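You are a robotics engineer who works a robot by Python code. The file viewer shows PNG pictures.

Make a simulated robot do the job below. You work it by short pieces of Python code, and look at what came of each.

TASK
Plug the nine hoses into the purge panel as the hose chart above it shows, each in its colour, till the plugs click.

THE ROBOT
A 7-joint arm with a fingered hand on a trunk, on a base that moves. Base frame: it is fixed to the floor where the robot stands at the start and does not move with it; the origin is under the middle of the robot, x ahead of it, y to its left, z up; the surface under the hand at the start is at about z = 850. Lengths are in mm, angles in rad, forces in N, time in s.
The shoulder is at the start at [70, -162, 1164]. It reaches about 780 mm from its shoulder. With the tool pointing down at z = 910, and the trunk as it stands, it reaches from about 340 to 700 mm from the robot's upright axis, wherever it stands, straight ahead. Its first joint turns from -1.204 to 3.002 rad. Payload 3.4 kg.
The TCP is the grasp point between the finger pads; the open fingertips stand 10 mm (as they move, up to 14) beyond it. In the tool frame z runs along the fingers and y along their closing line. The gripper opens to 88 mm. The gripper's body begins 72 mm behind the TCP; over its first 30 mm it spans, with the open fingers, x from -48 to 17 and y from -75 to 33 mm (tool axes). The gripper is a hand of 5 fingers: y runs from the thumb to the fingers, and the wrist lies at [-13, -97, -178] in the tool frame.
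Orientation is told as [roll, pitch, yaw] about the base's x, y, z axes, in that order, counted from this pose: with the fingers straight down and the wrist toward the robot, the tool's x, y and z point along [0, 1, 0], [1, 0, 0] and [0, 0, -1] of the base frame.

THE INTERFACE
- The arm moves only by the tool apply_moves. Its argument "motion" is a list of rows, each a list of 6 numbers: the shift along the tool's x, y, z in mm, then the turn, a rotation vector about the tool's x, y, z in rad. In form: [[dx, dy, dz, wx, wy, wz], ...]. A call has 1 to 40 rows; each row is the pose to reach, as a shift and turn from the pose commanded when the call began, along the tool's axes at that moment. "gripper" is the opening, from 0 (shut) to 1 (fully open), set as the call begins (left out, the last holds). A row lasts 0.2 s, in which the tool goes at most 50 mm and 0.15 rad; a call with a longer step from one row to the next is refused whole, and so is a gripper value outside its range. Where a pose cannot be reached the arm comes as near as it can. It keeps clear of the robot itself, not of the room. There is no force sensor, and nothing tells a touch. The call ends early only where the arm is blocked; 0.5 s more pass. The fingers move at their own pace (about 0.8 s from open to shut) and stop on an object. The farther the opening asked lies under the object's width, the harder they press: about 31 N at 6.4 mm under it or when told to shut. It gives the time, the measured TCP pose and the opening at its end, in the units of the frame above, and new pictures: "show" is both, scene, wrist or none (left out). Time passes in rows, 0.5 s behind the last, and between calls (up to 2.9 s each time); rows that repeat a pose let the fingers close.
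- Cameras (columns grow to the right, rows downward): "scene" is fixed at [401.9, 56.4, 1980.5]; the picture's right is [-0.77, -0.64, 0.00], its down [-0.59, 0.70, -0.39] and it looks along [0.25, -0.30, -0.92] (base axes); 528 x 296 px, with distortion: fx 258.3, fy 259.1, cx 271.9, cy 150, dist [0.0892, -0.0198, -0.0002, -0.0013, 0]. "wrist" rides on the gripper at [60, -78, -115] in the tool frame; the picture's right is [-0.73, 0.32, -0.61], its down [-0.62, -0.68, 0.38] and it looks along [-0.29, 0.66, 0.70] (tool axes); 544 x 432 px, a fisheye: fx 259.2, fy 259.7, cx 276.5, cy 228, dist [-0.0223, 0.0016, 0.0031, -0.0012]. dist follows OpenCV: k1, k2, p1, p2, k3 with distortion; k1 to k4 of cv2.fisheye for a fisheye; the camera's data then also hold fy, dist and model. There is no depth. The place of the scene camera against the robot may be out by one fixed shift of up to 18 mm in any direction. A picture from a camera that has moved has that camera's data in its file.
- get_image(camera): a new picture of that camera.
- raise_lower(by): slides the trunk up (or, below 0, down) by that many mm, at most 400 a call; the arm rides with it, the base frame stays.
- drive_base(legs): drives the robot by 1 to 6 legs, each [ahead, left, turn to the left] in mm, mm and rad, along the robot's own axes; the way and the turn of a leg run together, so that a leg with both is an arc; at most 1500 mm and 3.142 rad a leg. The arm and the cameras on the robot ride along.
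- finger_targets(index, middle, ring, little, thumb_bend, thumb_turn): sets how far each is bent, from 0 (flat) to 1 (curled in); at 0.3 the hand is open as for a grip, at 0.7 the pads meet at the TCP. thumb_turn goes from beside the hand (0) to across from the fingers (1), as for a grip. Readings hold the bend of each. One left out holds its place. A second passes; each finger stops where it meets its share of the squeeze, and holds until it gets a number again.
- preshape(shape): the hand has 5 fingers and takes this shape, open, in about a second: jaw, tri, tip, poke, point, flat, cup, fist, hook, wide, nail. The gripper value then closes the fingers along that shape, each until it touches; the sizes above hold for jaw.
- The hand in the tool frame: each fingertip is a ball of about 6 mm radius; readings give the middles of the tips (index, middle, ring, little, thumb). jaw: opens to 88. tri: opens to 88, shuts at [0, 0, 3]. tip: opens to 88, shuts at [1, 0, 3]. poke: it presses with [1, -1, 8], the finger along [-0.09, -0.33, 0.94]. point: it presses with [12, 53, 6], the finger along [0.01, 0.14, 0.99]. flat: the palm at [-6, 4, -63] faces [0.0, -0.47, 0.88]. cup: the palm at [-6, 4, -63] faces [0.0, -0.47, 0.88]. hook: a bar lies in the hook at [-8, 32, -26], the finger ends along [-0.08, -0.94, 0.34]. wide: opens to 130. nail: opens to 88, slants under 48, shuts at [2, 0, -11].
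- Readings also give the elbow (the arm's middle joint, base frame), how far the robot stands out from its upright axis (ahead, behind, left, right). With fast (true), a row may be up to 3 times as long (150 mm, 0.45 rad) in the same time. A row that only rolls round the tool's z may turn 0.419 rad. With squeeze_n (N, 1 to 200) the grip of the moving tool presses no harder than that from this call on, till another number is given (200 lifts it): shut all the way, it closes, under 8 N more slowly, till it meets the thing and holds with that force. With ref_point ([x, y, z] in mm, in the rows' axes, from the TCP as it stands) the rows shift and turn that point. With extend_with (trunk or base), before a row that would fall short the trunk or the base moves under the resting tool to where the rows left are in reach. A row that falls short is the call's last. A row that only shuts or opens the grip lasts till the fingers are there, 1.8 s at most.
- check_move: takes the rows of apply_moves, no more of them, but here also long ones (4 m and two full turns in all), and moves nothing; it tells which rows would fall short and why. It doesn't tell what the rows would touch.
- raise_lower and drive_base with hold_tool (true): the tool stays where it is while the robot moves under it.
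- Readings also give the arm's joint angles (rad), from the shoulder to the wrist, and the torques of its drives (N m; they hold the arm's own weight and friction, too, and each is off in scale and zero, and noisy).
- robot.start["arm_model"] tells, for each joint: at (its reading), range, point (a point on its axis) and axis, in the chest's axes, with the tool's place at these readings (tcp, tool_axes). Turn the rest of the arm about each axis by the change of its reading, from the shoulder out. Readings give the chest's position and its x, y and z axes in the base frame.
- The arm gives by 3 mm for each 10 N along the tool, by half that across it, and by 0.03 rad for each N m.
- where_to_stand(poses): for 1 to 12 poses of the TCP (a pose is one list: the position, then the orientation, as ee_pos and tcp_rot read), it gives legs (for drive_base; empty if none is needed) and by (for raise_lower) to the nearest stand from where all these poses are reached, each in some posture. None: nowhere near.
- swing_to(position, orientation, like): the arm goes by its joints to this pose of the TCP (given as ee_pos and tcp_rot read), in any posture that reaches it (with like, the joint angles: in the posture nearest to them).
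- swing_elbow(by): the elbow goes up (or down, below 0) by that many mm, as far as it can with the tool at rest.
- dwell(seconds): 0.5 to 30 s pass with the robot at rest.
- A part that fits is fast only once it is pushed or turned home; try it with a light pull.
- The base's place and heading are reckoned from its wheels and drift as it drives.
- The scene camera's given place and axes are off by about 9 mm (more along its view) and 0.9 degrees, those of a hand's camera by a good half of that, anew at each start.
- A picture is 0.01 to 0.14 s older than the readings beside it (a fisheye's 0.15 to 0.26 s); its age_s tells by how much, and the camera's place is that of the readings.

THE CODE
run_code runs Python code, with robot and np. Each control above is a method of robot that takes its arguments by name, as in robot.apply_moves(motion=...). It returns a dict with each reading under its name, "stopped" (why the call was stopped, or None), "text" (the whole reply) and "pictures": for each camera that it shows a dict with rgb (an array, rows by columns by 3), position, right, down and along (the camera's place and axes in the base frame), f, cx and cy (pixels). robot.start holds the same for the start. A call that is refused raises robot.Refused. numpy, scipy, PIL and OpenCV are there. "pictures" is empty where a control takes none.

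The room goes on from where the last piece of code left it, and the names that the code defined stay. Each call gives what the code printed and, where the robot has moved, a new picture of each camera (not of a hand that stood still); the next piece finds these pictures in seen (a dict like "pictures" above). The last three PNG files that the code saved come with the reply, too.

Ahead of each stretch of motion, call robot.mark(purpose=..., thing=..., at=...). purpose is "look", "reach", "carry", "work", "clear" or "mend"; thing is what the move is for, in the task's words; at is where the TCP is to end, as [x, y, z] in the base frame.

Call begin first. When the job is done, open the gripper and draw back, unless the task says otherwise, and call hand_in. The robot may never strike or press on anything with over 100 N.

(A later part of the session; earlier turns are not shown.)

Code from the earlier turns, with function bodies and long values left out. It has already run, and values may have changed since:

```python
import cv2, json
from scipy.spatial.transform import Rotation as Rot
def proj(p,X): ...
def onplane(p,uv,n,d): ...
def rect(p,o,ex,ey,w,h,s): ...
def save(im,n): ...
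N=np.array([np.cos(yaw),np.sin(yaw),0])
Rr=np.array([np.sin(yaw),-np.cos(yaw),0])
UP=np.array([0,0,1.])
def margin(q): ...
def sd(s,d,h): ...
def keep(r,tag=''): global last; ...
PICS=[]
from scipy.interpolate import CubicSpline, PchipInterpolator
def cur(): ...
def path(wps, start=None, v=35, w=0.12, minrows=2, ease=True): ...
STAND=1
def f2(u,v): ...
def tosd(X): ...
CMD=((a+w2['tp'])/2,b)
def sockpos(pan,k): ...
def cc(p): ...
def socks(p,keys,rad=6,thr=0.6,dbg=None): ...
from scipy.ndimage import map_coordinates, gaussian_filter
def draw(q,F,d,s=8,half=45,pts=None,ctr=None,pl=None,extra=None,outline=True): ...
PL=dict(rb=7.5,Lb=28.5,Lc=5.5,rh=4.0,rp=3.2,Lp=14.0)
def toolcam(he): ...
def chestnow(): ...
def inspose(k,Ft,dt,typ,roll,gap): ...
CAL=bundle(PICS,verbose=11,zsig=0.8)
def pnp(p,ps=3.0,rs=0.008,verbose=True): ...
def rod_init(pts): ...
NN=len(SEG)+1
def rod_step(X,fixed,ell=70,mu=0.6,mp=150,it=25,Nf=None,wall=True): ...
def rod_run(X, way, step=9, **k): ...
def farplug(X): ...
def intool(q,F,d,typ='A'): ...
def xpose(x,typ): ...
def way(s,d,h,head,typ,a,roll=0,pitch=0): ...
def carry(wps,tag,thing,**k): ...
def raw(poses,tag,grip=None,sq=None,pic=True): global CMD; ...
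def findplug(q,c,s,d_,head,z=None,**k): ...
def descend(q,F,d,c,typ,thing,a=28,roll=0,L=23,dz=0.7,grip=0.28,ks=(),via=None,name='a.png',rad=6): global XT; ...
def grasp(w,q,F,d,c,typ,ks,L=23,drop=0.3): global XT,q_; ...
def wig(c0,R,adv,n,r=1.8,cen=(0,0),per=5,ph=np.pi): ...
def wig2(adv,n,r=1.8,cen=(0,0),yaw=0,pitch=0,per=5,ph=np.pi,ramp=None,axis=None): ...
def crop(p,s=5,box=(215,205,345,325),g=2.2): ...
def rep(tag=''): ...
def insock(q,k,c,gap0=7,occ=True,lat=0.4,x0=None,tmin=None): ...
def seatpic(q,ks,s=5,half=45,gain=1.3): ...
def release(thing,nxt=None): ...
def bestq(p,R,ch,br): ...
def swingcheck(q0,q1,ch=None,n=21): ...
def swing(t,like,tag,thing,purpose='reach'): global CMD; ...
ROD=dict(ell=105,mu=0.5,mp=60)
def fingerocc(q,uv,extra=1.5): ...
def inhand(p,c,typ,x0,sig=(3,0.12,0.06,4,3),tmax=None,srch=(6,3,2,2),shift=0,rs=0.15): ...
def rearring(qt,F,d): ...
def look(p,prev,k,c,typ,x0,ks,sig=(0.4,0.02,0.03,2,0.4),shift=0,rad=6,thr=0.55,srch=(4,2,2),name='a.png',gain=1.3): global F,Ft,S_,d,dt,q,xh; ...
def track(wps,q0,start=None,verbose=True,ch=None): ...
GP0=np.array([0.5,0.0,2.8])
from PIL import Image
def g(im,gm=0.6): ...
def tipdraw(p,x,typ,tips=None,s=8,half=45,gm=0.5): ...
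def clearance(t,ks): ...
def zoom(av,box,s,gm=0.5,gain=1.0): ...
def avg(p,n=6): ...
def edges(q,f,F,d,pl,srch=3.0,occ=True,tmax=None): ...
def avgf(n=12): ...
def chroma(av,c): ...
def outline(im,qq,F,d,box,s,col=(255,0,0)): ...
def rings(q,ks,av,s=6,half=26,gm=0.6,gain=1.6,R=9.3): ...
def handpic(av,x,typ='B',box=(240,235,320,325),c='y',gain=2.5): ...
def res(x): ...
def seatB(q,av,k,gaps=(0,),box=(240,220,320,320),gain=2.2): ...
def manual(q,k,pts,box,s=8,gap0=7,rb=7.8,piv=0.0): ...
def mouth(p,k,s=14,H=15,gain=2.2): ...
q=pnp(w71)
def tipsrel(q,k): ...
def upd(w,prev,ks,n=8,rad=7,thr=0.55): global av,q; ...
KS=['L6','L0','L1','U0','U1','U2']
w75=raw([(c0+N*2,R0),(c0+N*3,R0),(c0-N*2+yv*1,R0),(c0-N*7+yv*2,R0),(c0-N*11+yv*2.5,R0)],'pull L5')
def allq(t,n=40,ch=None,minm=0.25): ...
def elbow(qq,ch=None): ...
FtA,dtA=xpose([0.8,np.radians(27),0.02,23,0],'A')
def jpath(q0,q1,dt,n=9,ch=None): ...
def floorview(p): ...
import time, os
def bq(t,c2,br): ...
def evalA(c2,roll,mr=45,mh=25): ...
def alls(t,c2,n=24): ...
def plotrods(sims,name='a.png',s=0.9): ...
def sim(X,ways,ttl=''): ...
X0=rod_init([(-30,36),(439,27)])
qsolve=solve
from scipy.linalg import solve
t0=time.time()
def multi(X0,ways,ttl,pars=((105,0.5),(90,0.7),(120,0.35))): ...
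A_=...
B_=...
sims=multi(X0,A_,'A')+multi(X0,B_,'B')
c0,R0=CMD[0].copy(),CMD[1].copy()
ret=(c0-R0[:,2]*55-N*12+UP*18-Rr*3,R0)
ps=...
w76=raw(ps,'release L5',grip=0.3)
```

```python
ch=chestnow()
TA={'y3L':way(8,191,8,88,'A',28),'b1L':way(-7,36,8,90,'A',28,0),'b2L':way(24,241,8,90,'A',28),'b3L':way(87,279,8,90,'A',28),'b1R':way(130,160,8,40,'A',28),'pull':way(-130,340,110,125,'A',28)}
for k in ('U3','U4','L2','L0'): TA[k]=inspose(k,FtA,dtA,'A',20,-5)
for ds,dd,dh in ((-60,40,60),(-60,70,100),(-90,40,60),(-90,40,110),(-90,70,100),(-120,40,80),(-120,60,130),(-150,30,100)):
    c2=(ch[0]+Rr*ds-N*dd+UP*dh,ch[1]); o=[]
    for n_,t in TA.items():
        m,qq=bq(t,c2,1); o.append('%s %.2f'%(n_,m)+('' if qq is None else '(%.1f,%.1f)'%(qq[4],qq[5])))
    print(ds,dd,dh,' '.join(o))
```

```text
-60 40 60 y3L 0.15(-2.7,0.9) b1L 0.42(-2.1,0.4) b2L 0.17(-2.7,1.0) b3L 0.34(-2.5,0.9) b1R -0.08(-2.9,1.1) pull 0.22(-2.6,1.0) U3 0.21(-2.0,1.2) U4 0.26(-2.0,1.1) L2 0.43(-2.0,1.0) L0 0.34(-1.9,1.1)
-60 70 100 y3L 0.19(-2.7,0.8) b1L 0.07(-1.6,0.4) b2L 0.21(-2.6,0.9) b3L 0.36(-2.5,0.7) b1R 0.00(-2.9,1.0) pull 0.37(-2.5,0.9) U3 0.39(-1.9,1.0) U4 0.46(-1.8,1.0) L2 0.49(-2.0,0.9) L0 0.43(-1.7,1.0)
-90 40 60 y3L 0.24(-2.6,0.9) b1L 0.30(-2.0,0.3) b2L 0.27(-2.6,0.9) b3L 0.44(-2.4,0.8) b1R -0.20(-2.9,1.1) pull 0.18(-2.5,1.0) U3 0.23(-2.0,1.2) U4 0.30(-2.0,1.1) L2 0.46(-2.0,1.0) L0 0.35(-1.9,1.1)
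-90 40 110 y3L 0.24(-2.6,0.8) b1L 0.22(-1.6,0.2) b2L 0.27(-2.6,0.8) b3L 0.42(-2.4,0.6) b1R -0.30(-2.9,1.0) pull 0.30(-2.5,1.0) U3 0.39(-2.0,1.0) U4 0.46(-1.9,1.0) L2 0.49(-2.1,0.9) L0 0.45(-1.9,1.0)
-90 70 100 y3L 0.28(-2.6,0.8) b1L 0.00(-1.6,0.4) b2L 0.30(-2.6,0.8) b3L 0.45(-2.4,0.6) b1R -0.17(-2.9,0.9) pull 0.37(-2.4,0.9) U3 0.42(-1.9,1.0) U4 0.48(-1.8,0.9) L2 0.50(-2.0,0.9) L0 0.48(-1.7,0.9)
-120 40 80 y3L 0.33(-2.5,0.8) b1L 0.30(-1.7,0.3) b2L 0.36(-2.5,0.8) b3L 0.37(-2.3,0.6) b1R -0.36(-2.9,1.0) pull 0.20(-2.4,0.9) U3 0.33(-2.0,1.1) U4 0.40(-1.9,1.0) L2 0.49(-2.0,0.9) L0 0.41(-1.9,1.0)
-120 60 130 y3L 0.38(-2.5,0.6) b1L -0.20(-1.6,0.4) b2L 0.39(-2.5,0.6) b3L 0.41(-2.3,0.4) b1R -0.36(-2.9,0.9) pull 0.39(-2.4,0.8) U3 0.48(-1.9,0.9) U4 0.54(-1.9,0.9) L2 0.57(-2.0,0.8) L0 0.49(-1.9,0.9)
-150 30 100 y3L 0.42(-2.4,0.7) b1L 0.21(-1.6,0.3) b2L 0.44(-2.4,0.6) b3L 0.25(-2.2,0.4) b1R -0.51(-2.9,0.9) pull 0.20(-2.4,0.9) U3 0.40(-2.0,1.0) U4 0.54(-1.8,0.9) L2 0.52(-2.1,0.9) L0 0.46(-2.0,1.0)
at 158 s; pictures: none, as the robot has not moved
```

```python
ds,dd,dh=-120,45,90
c2=(ch[0]+Rr*ds-N*dd+UP*dh,ch[1])
tpre=way(8,192,42,88,'A',28); m,qpre=bq(tpre,c2,1); print(m,qpre.round(2))
q0=np.array(last['joint angles']); print(q0)
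for seed in ([1.0,1.6,-1.5,2.0,-2.5,0.8,-1.2],[1.4,1.5,-2.0,2.0,-2.5,0.8,-1.2],[0.3,1.5,-0.8,2.0,-2.5,0.8,-1.2]):
    qq,e=qsolve(tpre,seed,c2); print(qq.round(2),round(margin(qq),2),elbow(qq,c2)); swingcheck(q0,qq,c2)
jpath(q0,qq,dtA,ch=c2)
```

```text
0.33495494461813724 [-0.36  0.58  0.38  1.84 -2.53  0.87 -2.36]
[ 1.03   1.969 -1.609  1.662 -0.332  0.372  0.672]
[-0.48  0.93  0.13  1.84 -2.65  0.64 -1.84] 0.21 [278. 472. 268.]
tcp path [[192, 124, 210], [75, 109, 193], [-29, 138, 159], [-85, 180, 122], [-78, 200, 82], [10, 192, 44]] min d 94 min h 39
[-0.48  0.93  0.13  1.84 -2.65  0.64 -1.84] 0.21 [278. 472. 268.]
tcp path [[192, 124, 210], [75, 109, 193], [-29, 138, 159], [-85, 180, 122], [-78, 200, 82], [10, 192, 44]] min d 94 min h 39
[-0.48  0.93  0.13  1.84 -2.65  0.64 -1.84] 0.21 [278. 472. 267.]
tcp path [[192, 124, 210], [75, 109, 193], [-29, 138, 159], [-86, 181, 122], [-78, 200, 82], [10, 192, 44]] min d 94 min h 39
   [192. 124. 210.] head -157 pitch -71 yaxis up -8 minh 204.0 mind 105.0
   [120. 109. 203.] head -76 pitch -60 yaxis up -30 minh 189.0 mind 96.0
   [ 46. 113. 186.] head -39 pitch -40 yaxis up -51 minh 158.0 mind 98.0
   [-19. 133. 164.] head -11 pitch -21 yaxis up -69 minh 133.0 mind 110.0
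   [-65. 161. 141.] head 13 pitch -3 yaxis up -74 minh 106.0 mind 114.0
   [-88. 185. 117.] head 35 pitch 11 yaxis up -59 minh 74.0 mind 142.0
   [-86. 198.  92.] head 57 pitch 19 yaxis up -39 minh 52.0 mind 148.0
   [-55. 199.  67.] head 76 pitch 16 yaxis up -18 minh 43.0 mind 150.0
   [ 10. 192.  44.] head 87 pitch 1 yaxis up 0 minh 39.0 mind 152.0
at 158 s; pictures: none, as the robot has not moved
```

```python
tpre=way(9,192,46,88,'A',28)
robot.mark(purpose='reach',thing='free plug of the yellow TRAIL IN hose',at=[float(v) for v in tpre[0]])
r=keep(robot.raise_lower(by=90),'raise'); print(r['stopped'],r['chest position'])
def drive(ds,dd,turn=0.0,**k):
    global CMD,STAND
    th=last['robot x, y, heading'][2]; D=Rr*ds-N*dd
    leg=[float(D[0]*np.cos(th)+D[1]*np.sin(th)),float(-D[0]*np.sin(th)+D[1]*np.cos(th)),float(turn)]
    r=keep(robot.drive_base(legs=[leg],**k),'drive'); CMD=cur(); STAND+=1
    print('drive',np.round(leg,2),r['stopped'],r['robot x, y, heading'],tosd(np.array(r['chest position'])).round(),r['clock']); return r
r=drive(-120,45)
if r['stopped'] is None:
    qq,e=qsolve(tpre,[-0.3,0.8,0.1,1.84,-2.6,0.7,-2.0]); print(qq.round(2)); swingcheck(last['joint angles'],qq)
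    w77=swing(tpre,qq,'pre y3L','free plug of the yellow TRAIL IN hose')
    Image.fromarray(w77['rgb']).resize((1088,864),Image.LANCZOS).save('a.png')
```

```text
None [69.3, -120.1, 1287.5]
drive [ 45.26 119.9    0.  ] None [3.7, -5.2, 0.896] [-24. 752. 436.] 161.4
[-0.44  0.76  0.29  1.86 -2.54  0.78 -2.14]
tcp path [[191, 125, 209], [45, 113, 195], [-73, 153, 170], [-129, 196, 141], [-108, 205, 101], [11, 192, 48]] min d 95 min h 43
pre y3L None [1.2 0.2 0.6] 0.006 [-0.445, 0.777, 0.274, 1.862, -2.552, 0.759, -2.1] [4.3, -7.9, 1286.7] 164.6
at 165 s; pictures: scene, wrist, a.png
```

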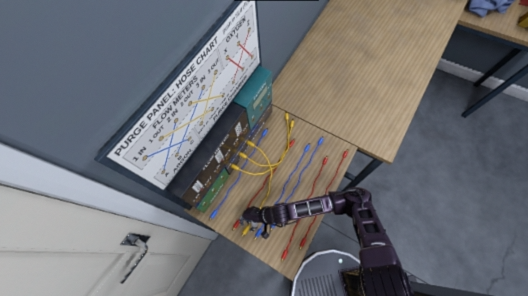

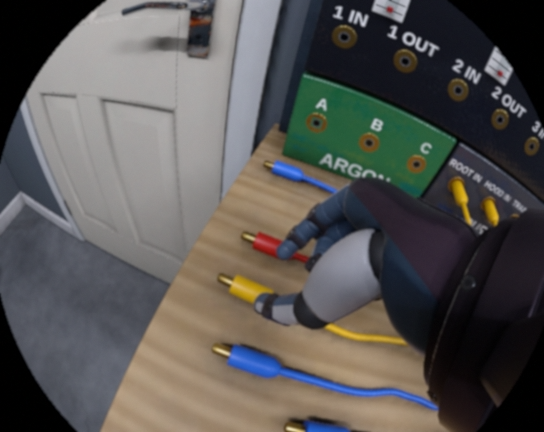

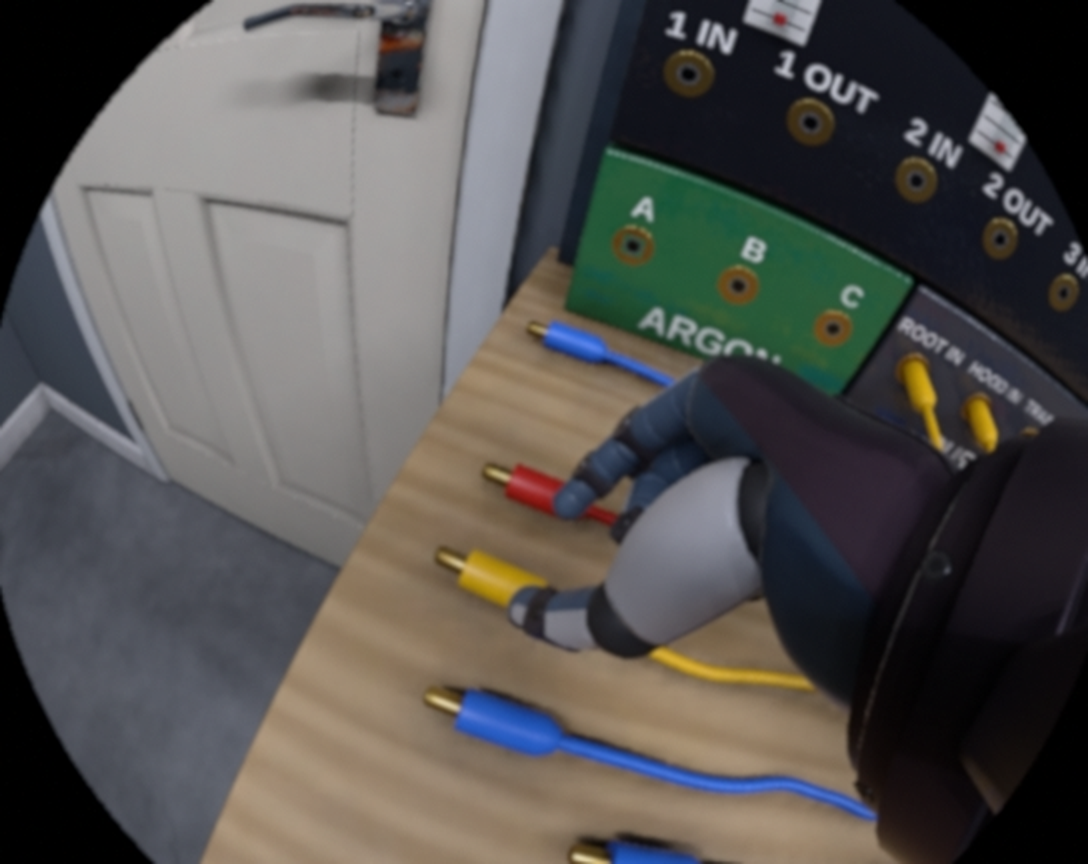

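```python
KL=['L0','L1','L2','U0','U1','U2','U3','U4']
w77['stand']=2; STAND=2; w77['dp']=np.zeros(6); av=avgf(6); w77['rgb']=av.round().astype(np.uint8)
socks(w77,KL,rad=12); q=pnp(w77,ps=8,rs=0.015); socks(w77,KL,rad=4); q=pnp(w77,ps=8,rs=0.015)
print('hand err s,d,h',(tosd(q['tp'])-tosd(CMD[0])).round(1),Rot.from_matrix(q['tR']@CMD[1].T).as_rotvec().round(3))
DARK=0; q['tips']=np.array(last['fingertips'])
F,d,E=findplug(q,'y',-15,191,88,srch=(8,4,2,2)); im1=draw(q,F,d,s=5,half=50,pts=E[:,:2])
Fb2,db2,E=findplug(q,'b',1,241,90,srch=(8,4,2,2)); im2=draw(q,Fb2,db2,s=5,half=50,pts=E[:,:2])
Fb1,db1,E=findplug(q,'b',-30,36,90,srch=(8,4,2,2)); im3=draw(q,Fb1,db1,s=5,half=50,pts=E[:,:2])
save(np.hstack([im1,im2,im3]),'a.png')
```

```text
L0 0.81 [-1.1 -1.2]; L1 0.95 [-1.2 -1.3]; L2 0.94 [-1.3 -1.4]; U0 0.87 [-1.  -0.6]; U1 0.88 [-1.4 -0.9]; U2 0.89 [-1.4 -1.1]; U3 0.87 [-1.6 -1.2]; U4 0.89 [-1.5 -1.4]; 
pnp 8 rms 0.06 [-1.5 -1.   0.2] [-2.7  2.2 -4.2] sg [0.45 0.64 0.99]
L0 0.79 [-0.1 -0.1]; L1 0.94 [-0.1  0. ]; L2 0.93 [-0.  0.]; U0 0.86 [0.1 0.1]; U1 0.87 [-0. -0.]; U2 0.88 [ 0.1 -0. ]; U3 0.85 [-0.  0.]; U4 0.87 [ 0.1 -0.1]; 
pnp 8 rms 0.06 [-1.5 -1.   0.2] [-2.7  2.2 -4.3] sg [0.45 0.64 0.99]
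hand err s,d,h [ 0.5  0.7 -0.7] [ 0.003  0.002 -0.008]
plug face [-16.  190.1   7.4] head 86.0 rb 7.66 71 0.1 [0.11 0.14 0.01]
plug face [  1.1 241.5   7.4] head 90.1 rb 7.65 80 0.06 [0.08 0.11 0.01]
plug face [-29.4  38.8   7.4] head 89.1 rb 7.6 66 0.07 [0.27 0.22 0.01]
at 165 s; pictures: a.png
```

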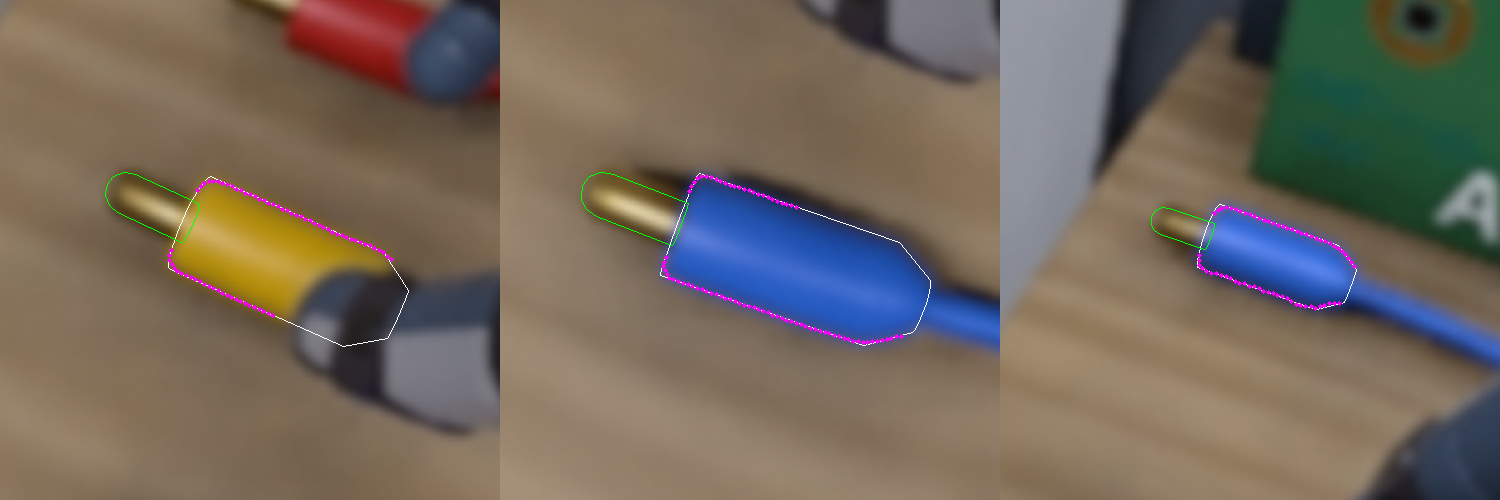

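```python
w78,q,F,d=descend(q,F,d,'y','A','free plug of the yellow TRAIL IN hose',a=28,L=23,dz=-0.3,grip=0.3,ks=KL)
print('pinch',tosd(q['tp']+q['tR']@GP0).round(1), last['fingertips'][0],last['fingertips'][4])
```

```text
down rows 4 stopped None err [0.5 1.8 1.4] [-0.1  1.9  0.7] [0.003 0.003 0.005] gap 27.5 q [-0.382, 0.716, 0.197, 1.749, -2.618, 0.684, -2.115] t 165.8
L0 0.77 [-0.4  0.5]; L1 0.93 [-0.1  0.3]; L2 0.94 [0.2 0. ]; U0 0.75 [-0.3  0.9]; U1 0.85 [-0.  -0.2]; U2 0.86 [ 0.2 -0.4]; U3 0.84 [ 0.3 -0.5]; U4 0 None; 
pnp 7 rms 0.24 [-1.1 -0.5  0.9] [ 1.9  4.7 -4.6] sg [0.63 0.77 0.96]
[-15.9 190.6   7.4] 7.93 121 0.19
in tool y -0.3 tilt 28.2 yaw 0.7 len 20.8 drop 2.2
pinch [  4.9 191.8   9.6] [0.7, 19.9, 2.6] [0.0, -20.4, 1.8]
at 166 s; pictures: scene, wrist, a.png
```

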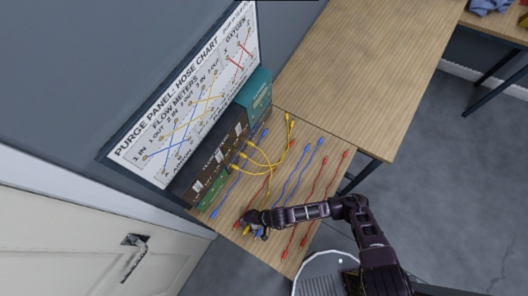

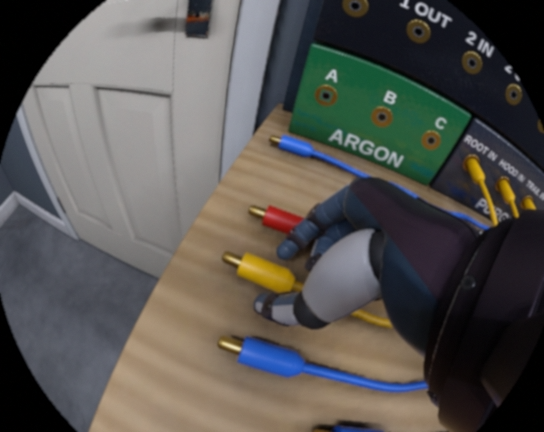

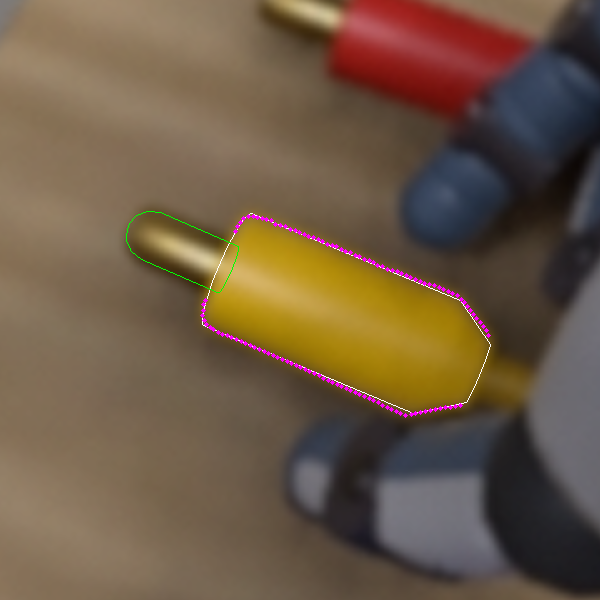

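```python
av=avgf(8); w78['rgb']=av.round().astype(np.uint8); w78['obs']={}
socks(w78,['L0','L1','L2','U1','U2','U3'],rad=4); q=pnp(w78); q['tips']=np.array(last['fingertips'])
print('pinch',tosd(q['tp']+q['tR']@GP0).round(1))
F,d,E=findplug(q,'y',-16,190.2,86,srch=(4,2,2)); XT=intool(q,F,d,'A')
findplug(q,'b',1.1,241.5,90,srch=(4,2,2)); findplug(q,'b',-29.4,38.8,89,srch=(4,2,2))
for i,p in enumerate(PICS):
    if p['tag'] in('down y1','down','close','close y1') and i>15 and i<45: print(i,p['tag'],p.get('dp',np.zeros(6)).round(3), tosd(cc(p)['tp']+cc(p)['tR']@GP0).round(1))
```

```text
L0 0.78 [-0.3 -0. ]; L1 0.93 [-0.2 -0. ]; L2 0.94 [-0.1 -0.1]; U1 0.86 [ 0.2 -0.1]; U2 0.86 [ 0.2 -0.1]; U3 0.85 [ 0.1 -0.2]; 
pnp 6 rms 0.07 [-0.2  0.   0.6] [ 0.8  4.2 -8.2] sg [0.65 0.78 1.03]
pinch [  4.6 190.7   9.2]
plug face [-16.2 189.7   7.4] head 85.6 rb 7.92 121 0.18 [0.08 0.09 0.  ]
in tool y -0.6 tilt 28.1 yaw 0.7 len 20.8 drop 1.8
plug face [  0.9 241.5   7.4] head 90.0 rb 7.72 82 0.1 [0.07 0.08 0.  ]
plug face [-29.7  39.2   7.4] head 89.7 rb 7.95 73 0.08 [0.28 0.17 0.02]
26 down y1 [ 0.52   0.084  1.305 -0.001  0.003 -0.004] [52.6 69.8  9.1]
36 down [ 0.745  1.508  1.979 -0.001  0.001 -0.003] [ 31.1 107.6   9.5]
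37 close [ 1.004  1.682 -0.534 -0.     0.002 -0.002] [ 32.9 109.3   7.7]
at 166 s; pictures: none, as the robot has not moved
```

```python
KL=['L0','L1','L2','U1','U2','U3']
ok,im=grasp(w78,q,F,d,'y','A',KL,L=23,drop=0.3); w79=PICS[-1]; print(last['fingertips'][0],last['fingertips'][4]); print('pinch',tosd(q_['tp']+q_['tR']@GP0).round(1)); save(im,'a.png')
```

```text
close rows 2 stopped None err [0.6 0.1 3.2] [0.7 0.6 2.8] [ 0.005 -0.002  0.001] gap 5.6 q [-0.393, 0.716, 0.204, 1.752, -2.618, 0.675, -2.115] t 166.7
L0 0.8 [ 2.3 -1. ]; L1 0.94 [ 2.2 -0.8]; L2 0.93 [ 2.1 -0.6]; U1 0.87 [ 2.5 -0.5]; U2 0.85 [ 2.2 -0.2]; U3 0.85 [ 1.9 -0.2]; 
pnp 6 rms 0.05 [-1.1  1.  -1.1] [ 0.   4.9 -3.8] sg [0.65 0.78 1.05]
[-15.8 191.    7.4] 7.66 67 0.12
in tool y 0.2 tilt 28.1 yaw -1.0 len 22.9 drop 0.6
grasp ok False
[0.2, 12.4, 5.2] [1.5, -12.7, 4.0]
pinch [  7.  192.2   8. ]
at 167 s; pictures: scene, wrist, a.png
```

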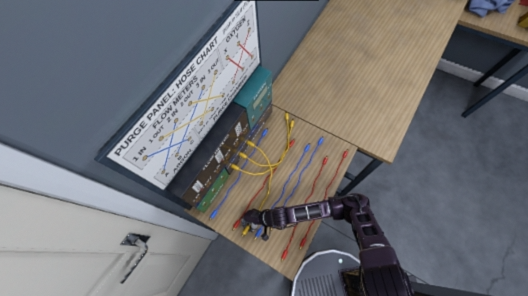

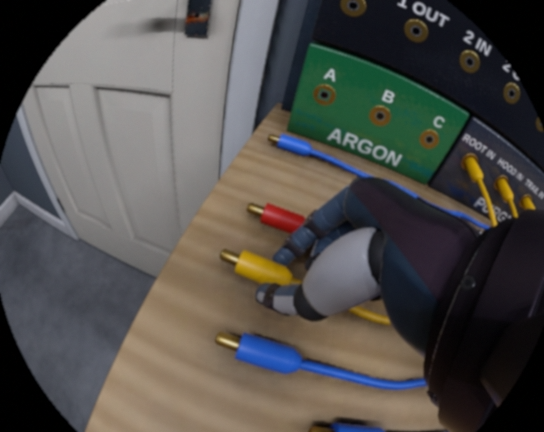

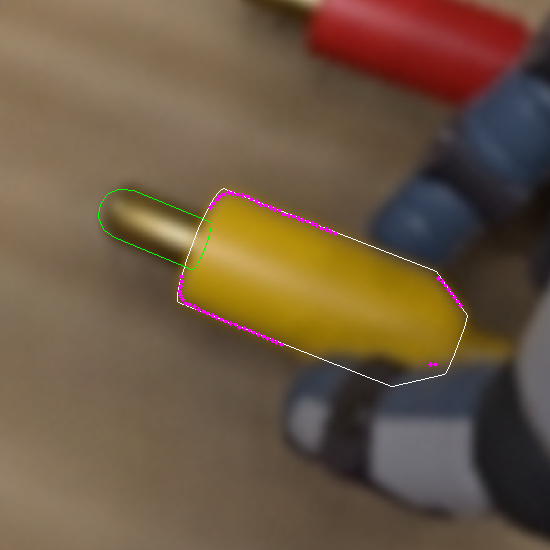

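```python
def rod2(X,way,k,step=9,**kw):
    S=tosd(sockpos(CAL['pan'],k)); fx={NN-1:np.array([S[0],0,S[2]]),NN-2:np.array([S[0],34,S[2]])}
    way=np.array([list(w)+[0]*(5-len(w)) for w in way],float); L=np.r_[0,np.cumsum(np.maximum(np.linalg.norm(np.diff(way[:,:3],axis=0),axis=1),np.abs(np.diff(way[:,3]))*1.5)+1e-6)]
    f=PchipInterpolator(L,way); Nf=None; Xs=[]; M=[]
    for t in np.r_[[0]*6,np.linspace(0,L[-1],int(L[-1]/step)+2),[L[-1]]*3]:
        w=f(t); a,b=np.radians(w[3:5]); d=np.array([-np.sin(a)*np.cos(b),-np.cos(a)*np.cos(b),np.sin(b)])
        X,Nf=rod_step(X,{0:w[:3]+d*22,1:w[:3]-d*12,**fx},Nf=Nf,it=10,**kw); Xs.append(X.copy())
        e=X[2]-X[1]; e/=np.linalg.norm(e); lft=np.cross(d,[0,0,1.]); M.append(np.degrees([e@lft,e[2]+d[2]]))
    return Xs,np.array(M)
def plot3(sets,name='a.png',s=0.8):
    top=np.full((int(520*s),int(800*s),3),255,np.uint8); side=np.full((int(520*s),int(520*s),3),255,np.uint8); fr=np.full((int(520*s),int(800*s),3),255,np.uint8)
    Zt=lambda P:((np.array(P)[...,:2]+[200,40])*s).round().astype(np.int32); Zs=lambda P:(np.c_[np.array(P)[...,1]+40,480-np.array(P)[...,2]]*s).round().astype(np.int32); Zf=lambda P:(np.c_[np.array(P)[...,0]+200,480-np.array(P)[...,2]]*s).round().astype(np.int32)
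    cv2.rectangle(top,tuple(Zt([-60,0]).tolist()),tuple(Zt([575,442]).tolist()),(200,180,140),1); cv2.polylines(side,[Zs([[0,442,0],[0,0,0],[0,0,285]])],False,(200,180,140),1); cv2.polylines(fr,[Zf([[-27,0,0],[545,0,0],[545,0,285],[-27,0,285]])],True,(200,180,140),1)
    for X,c in sets:
        for im,Z in ((top,Zt),(side,Zs),(fr,Zf)): cv2.polylines(im,[Z(X)],False,c,2)
    save(np.hstack([top,side,fr]),name)
X=rod_init([(-16,191),(80,197),(185,187),(270,148),(315,90),(322,34),(322,0)]); X[-8:,2]=np.linspace(10,58,8)
W=[(7,192,8,86),(22,200,55,80),(85,205,125,55),(170,140,168,16),(193,50,163,0),(193,23,163,0)]
Xs,M=rod2(X,W,'L5',**ROD); print(M[::4].round().T)
n=len(Xs); plot3([(Xs[i],(int(220-220*i/n),)*2+(255,)) for i in list(range(5,n,7))+[n-1]]); LOOP={'y3':Xs[-1]}
xh=XT.copy(); xh[1]-=np.radians(1); xh[2]=0.01; Ft,dt=xpose(xh,'A')
wps=[way(22,200,55,80,'A',28,4),way(85,205,125,55,'A',28,15),way(170,140,168,16,'A',28,26),inspose('U3',Ft,dt,'A',22,25)]
Q=track(wps+[inspose('U3',Ft,dt,'A',22,-10)],last['joint angles']); print(Q[::2].round(2))
```

```text
[[ 0. -0. -0. -1. -1. -1. -2. -2. -1. -1.  0.  1.  1.  2.]
 [-1. -1. -3. -5. -6. -6. -7. -7. -7. -7. -6. -6. -6. -6.]]
end [-1.01  1.8   0.39  1.15 -1.71  0.87 -0.67] margin 0.07 max step 0.26 J6 0.83 1.34 err 0.1
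[[-0.43  0.71  0.3   1.87 -2.61  0.83 -2.05]
 [-0.49  0.74  0.43  2.01 -2.58  1.04 -1.87]
 [-0.61  0.83  0.54  2.08 -2.52  1.16 -1.63]
 [-0.73  0.91  0.66  2.11 -2.45  1.22 -1.41]
 [-0.81  0.94  0.77  2.1  -2.39  1.28 -1.24]
 [-0.84  0.99  0.84  2.02 -2.33  1.32 -1.11]
 [-0.84  1.07  0.85  1.9  -2.26  1.34 -0.96]
 [-0.8   1.24  0.74  1.7  -2.23  1.3  -0.79]
 [-0.83  1.62  0.43  1.35 -1.97  1.05 -0.6 ]]
at 167 s; pictures: a.png
```

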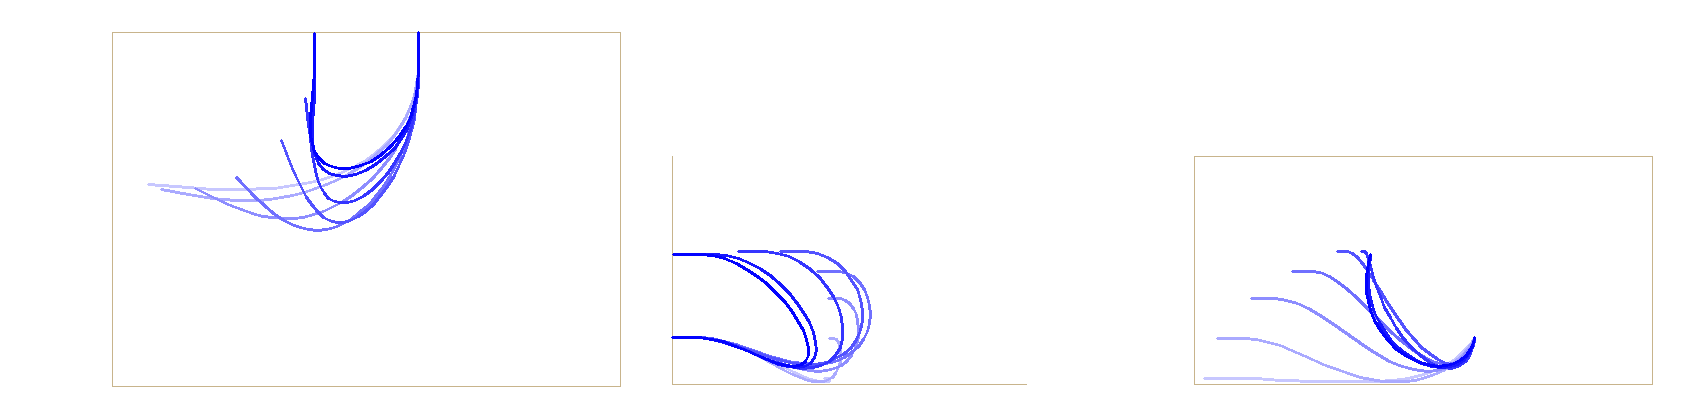

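```python
wps=[way(22,200,55,82,'A',28,4),way(85,200,125,62,'A',28,20),way(168,130,168,22,'A',28,33),inspose('U3',Ft,dt,'A',24,25)]
Q=track(wps+[inspose('U3',Ft,dt,'A',24,-10)],last['joint angles'])
w80=carry(wps,'pre U3','yellow TRAIL IN hose plug to 2 OUT',v=36,w=0.12,sq=12)
if w80 is not None:
    FREE=last; print(last['fingertips'][0],last['fingertips'][4]); avg(w80); w80['dp']=w79['dp'].copy()
    ym=(last['fingertips'][4][1]+last['fingertips'][0][1])/2; x0=xh.copy(); x0[0]=ym
    look(w80,None,'U3','y','A',x0,['U2','U3','U4','U5','U6','L6','L7','L2'],sig=(0.6,0.08,0.06,2,1.0),rad=12,srch=(6,3,2,2))
```

```text
end [-1.    1.79  0.39  1.14 -1.67  0.85 -0.71] margin 0.15 max step 0.28 J6 0.81 1.25 err 0.1
pre U3 rows 17 stopped None err [-0.5  0.3 -0.9] [-1.1  0.1 -2.8] [-0.003  0.002  0.003] gap 8.0 q [-0.735, 1.541, 0.435, 1.396, -2.014, 1.11, -0.635] t 171.5
[1.9, 8.7, 4.3] [2.3, -10.7, 1.7]
U2 0 None; U3 0 None; U4 0 None; U5 0.59 [1.  7.1]; U6 0 None; L6 0 None; L7 0 None; L2 0 None; 
pnp 1 rms 0.01 [ 1.7 -2.2  2.7] [-2.1 -1.3  0.3] sg [1.38 2.06 2.34]
inhand y -1.4 tilt 3.4 yaw 6.3 len 22.7 drop 1.0 rb 7.94 68 0.19 [0.4 3.  2.3 0.2 0.6]
U3 tip (right,out,up) [ 9.8 13.7 12.6] face [ 6.3 26.5  8. ] dir deg right,up [14.4 18.5]
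at 171 s; pictures: scene, wrist, a.png
```

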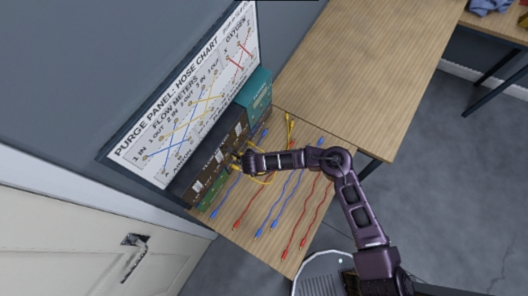

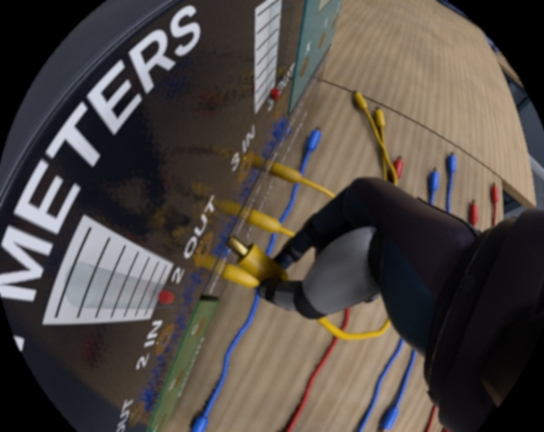

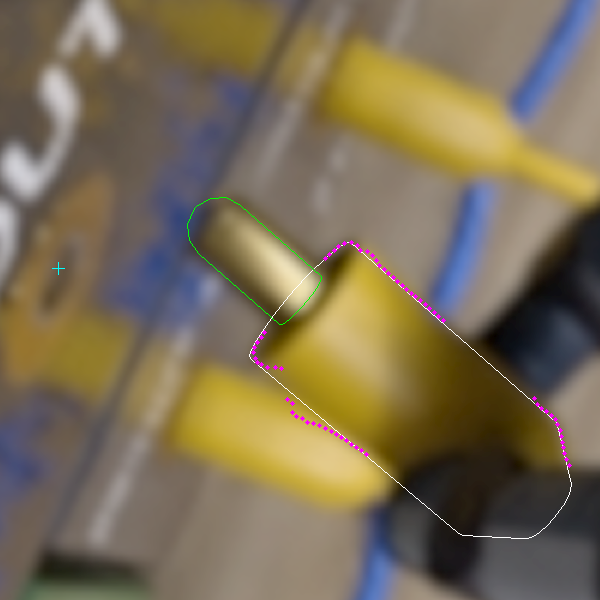

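```python
av=avgf(16); w80['rgb']=av.round().astype(np.uint8); w80['obs']={}; w80['dp']=w79['dp'].copy(); q=cc(w80)
print('cam',tosd(q['position']).round())
def rectpanel(q,av,box=(-20,400,30,260),s=3.5,gain=2.2):
    qq=dict(q); qq['rgb']=np.clip(255*(gain*av/255)**0.7,0,255).astype(np.uint8)
    im=rect(qq,sd(box[0],0,box[3]),Rr,-UP,box[1]-box[0],box[3]-box[2],s).copy()
    for r_ in 'UL':
        for i in range(9):
            S=tosd(sockpos(CAL['pan'],r_+str(i))); c=(int((S[0]-box[0])*s),int((box[3]-S[2])*s)); cv2.circle(im,c,int(12*s),(0,255,255),1); cv2.circle(im,c,1,(0,255,255),1)
    return im
save(rectpanel(q,av),'a.png'); save(zoom(av,(130,120,310,400),4,0.6,1.8),'b.png')
```

```text
cam [173.  49. 321.]
at 171 s; pictures: a.png, b.png
```

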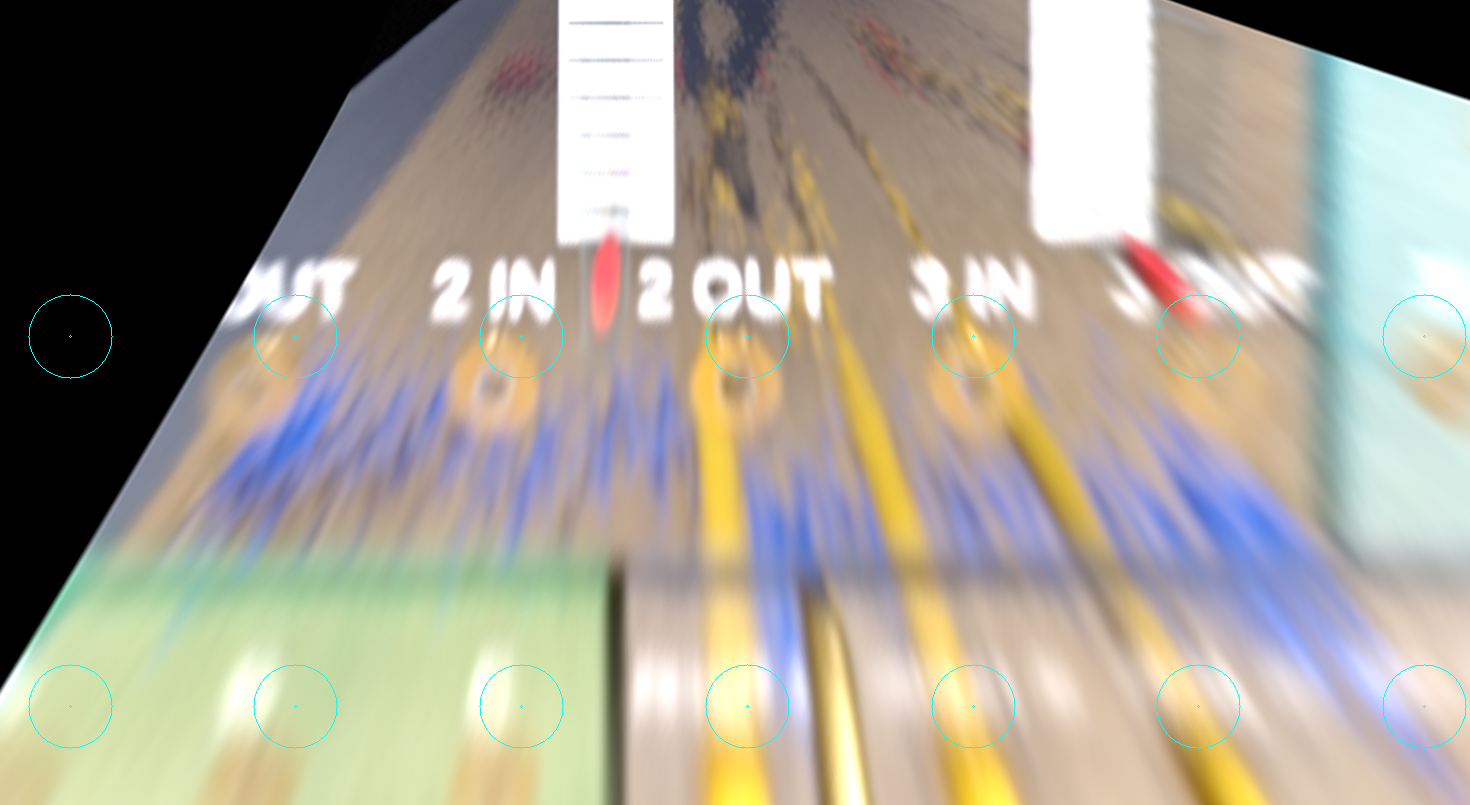

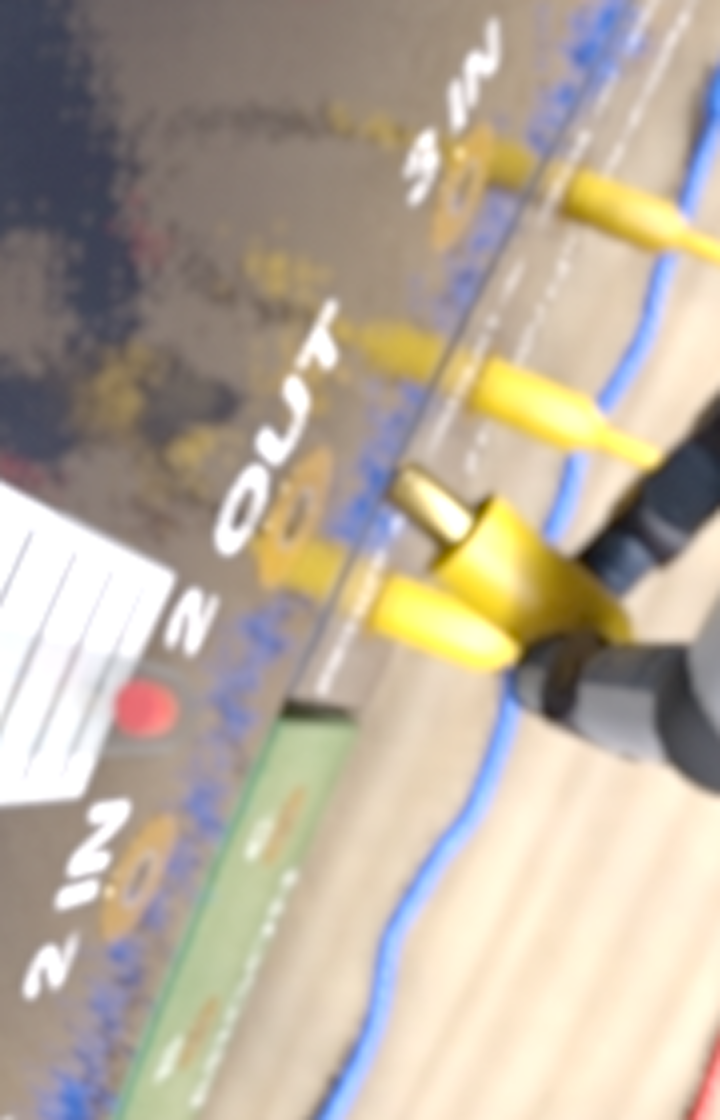

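```python
def ringtpl(q,S,c,half,ss=3):
    # predicted masks (brass, grey, hole) round pixel c
    u=np.arange(-half*ss,half*ss+1)/ss; U,V=np.meshgrid(c[0]+u,c[1]+u); X=onplane(q,np.c_[U.ravel(),V.ravel()],N,N@S); r=np.linalg.norm(X-S,axis=1).reshape(U.shape)
    ms=[((r<12)&(r>=6)),((r<6)&(r>=4.2)),(r<4.2),(r>=12)&(r<15.5)]
    return [cv2.GaussianBlur(m.astype(np.float32),(0,0),0.8*ss) for m in ms]
def findring(q,av,k,rad=6,ss=3):
    S=sockpos(CAL['pan'],k); c=proj(q,S)[0]; th=np.linspace(0,6.28,16); ext=np.abs(proj(q,S+16*(np.outer(np.cos(th),Rr)+np.outer(np.sin(th),UP)))-c).max(); half=int(ext+2)
    if not(10<c[0]<534 and 8<c[1]<424) or np.hypot(c[0]-276,c[1]-228)>285: return None,0
    T=ringtpl(q,S,c,half,ss); Wt=np.clip(sum(T),0,1); H=half+rad
    u=np.arange(-H*ss,H*ss+1)/ss; U,V=np.meshgrid(c[0]+u,c[1]+u); I=np.stack([map_coordinates(av[...,i],[V,U],order=1,mode='nearest') for i in range(3)],-1).astype(np.float32)
    fe=[(I[...,0]-I[...,2]),(I.mean(2))]; tp=[T[0],T[0]*0.5+T[1]*0.7+T[3]*0.35]
    m=0
    for f_,t_,wg in zip(fe,tp,(0.65,0.35)):
        m=m+wg*np.nan_to_num(cv2.matchTemplate(f_.astype(np.float32),(t_/np.maximum(Wt,1e-3)).astype(np.float32),cv2.TM_CCOEFF_NORMED,mask=np.sqrt(Wt).astype(np.float32)),nan=0,posinf=0,neginf=0)
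    j,i=np.unravel_index(m.argmax(),m.shape)
    if min(i,j)==0 or max(i,j)==m.shape[0]-1: return None,0
    di=0.5*(m[j,i-1]-m[j,i+1])/(m[j,i-1]-2*m[j,i]+m[j,i+1]); dj=0.5*(m[j-1,i]-m[j+1,i])/(m[j-1,i]-2*m[j,i]+m[j+1,i])
    return c+(np.array([i+di,j+dj])/ss-rad),float(m[j,i])
def socks2(p,ks,av,rad=6,thr=0.55):
    qq=cc(p); p['obs']={}
    for k in ks:
        uv,sc=findring(qq,av,k,rad)
        if uv is not None and sc>thr: p['obs'][k]=uv
        print(k,round(sc,2),None if uv is None else (uv-proj(qq,sockpos(CAL['pan'],k))[0]).round(1),end='; ')
    print()
KU=['U1','U2','U3','U4','U5','U6','L1','L2']
socks2(w80,KU,av,rad=10); print({k:v.round(1) for k,v in w80['obs'].items()}); q=pnp(w80); socks2(w80,KU,av,rad=3); q=pnp(w80)
print('err',(tosd(q['tp'])-tosd(CMD[0])).round(1)); save(rectpanel(q,av,box=(30,360,30,220),s=4),'a.png')
```

```text
U1 0.43 [4.  5.7]; U2 0.67 [3.2 7.5]; U3 0.72 [2.  9.7]; U4 0.68 [1.2 8.3]; U5 0.57 [1.3 6.4]; U6 0.39 [0.8 5.4]; L1 0.42 [2.6 4.4]; L2 0.51 [-8.3 -8.8]; 
{'U2': array([164.2, 338.7]), 'U3': array([203.5, 249.3]), 'U4': array([245.4, 166.1]), 'U5': array([280., 106.])}
pnp 4 rms 0.12 [ 2.6 -3.1  1.8] [ 8.6  0.8 -1.6] sg [0.1  0.15 0.46]
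U1 0.45 [-0.2  1.1]; U2 0.72 [-0.1 -0.1]; U3 0.72 [-0.   0.3]; U4 0.69 [-0.1 -0.1]; U5 0.58 [0. 0.]; U6 0.38 [-0.7  0.8]; L1 0.45 [-0.3  1.2]; L2 0.49 [-0.1  0.6]; 
pnp 4 rms 0.11 [ 2.6 -3.2  1.7] [ 8.8  0.8 -1.4] sg [0.1  0.15 0.46]
err [ 3.3 -1.1 -0.6]
at 171 s; pictures: a.png
```

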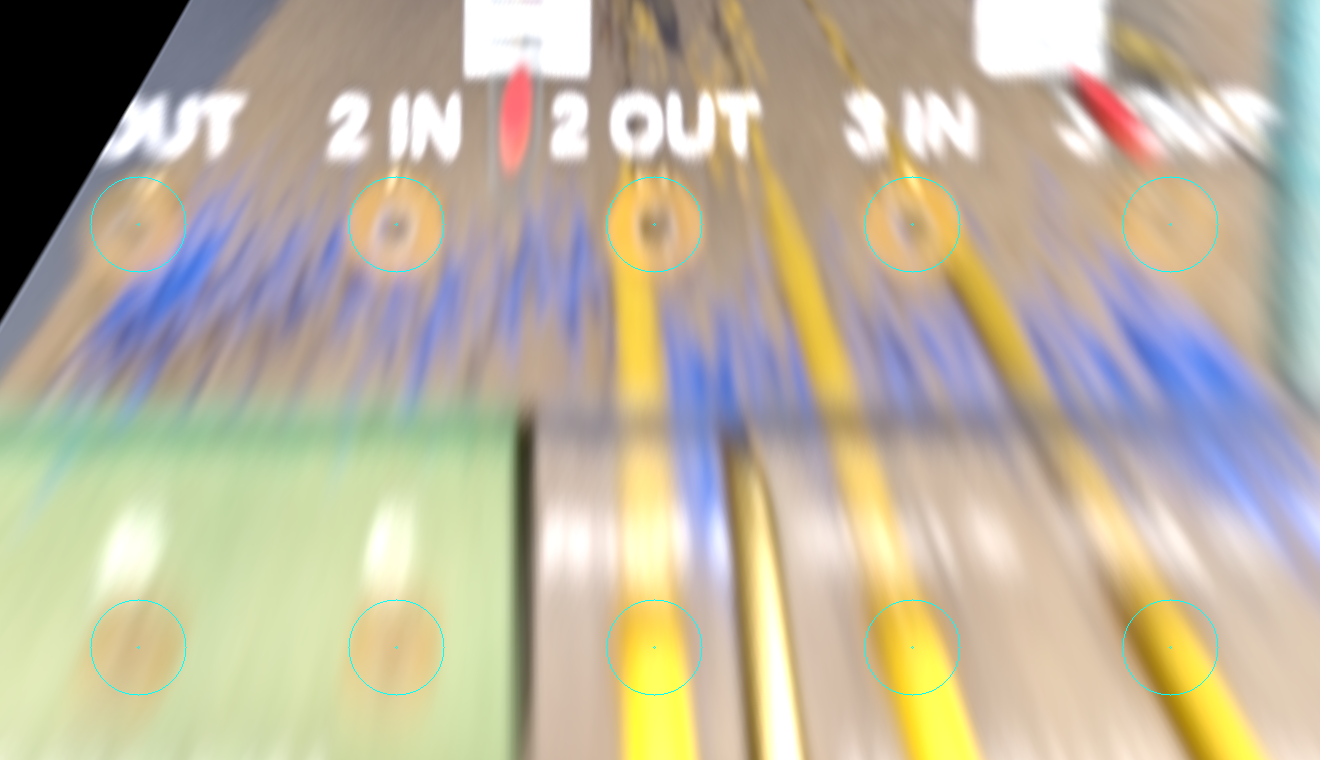

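```python
box=(215,225,305,305); s=12
a=zoom(av,box,s,0.6,1.8); qt=toolcam(CAL['he'])
def overlay(a,qq,F,d,box,s,col=(255,255,255),face=True):
    a=a.copy(); Z=lambda X:((proj(qq,X)-[box[0],box[1]]+0.5)*s-0.5).round().astype(np.int32)
    e1=np.cross(d,[0.1,0.2,0.97]); e1/=np.linalg.norm(e1); e2=np.cross(d,e1); th=np.linspace(0,2*np.pi,48); ring=lambda t,r:F+d*t+r*(np.outer(np.cos(th),e1)+np.outer(np.sin(th),e2))
    cv2.polylines(a,[cv2.convexHull(Z(np.vstack([ring(0,7.6),ring(-PL['Lb'],7.6),ring(-34,4)])))],True,col,1)
    if face: cv2.polylines(a,[Z(ring(0,7.6))],True,col,1)
    cv2.polylines(a,[cv2.convexHull(Z(np.vstack([ring(0,3.2)]+[ring(14-3.2+3.2*np.sin(x),3.2*np.cos(x)) for x in (0,.5,1,1.5)])))],True,(0,255,0),1); return a
for i in range(0,a.shape[1],120): cv2.line(a,(i,0),(i,8),(255,0,0),1); cv2.line(a,(0,i),(8,i),(255,0,0),1)
save(a,'a.png'); save(overlay(a,qt,*xpose(xh,'A'),box,s),'b.png'); print(xh)
```

```text
[-1.356  0.06   0.11  22.667  1.023  7.936]
at 171 s; pictures: a.png, b.png
```

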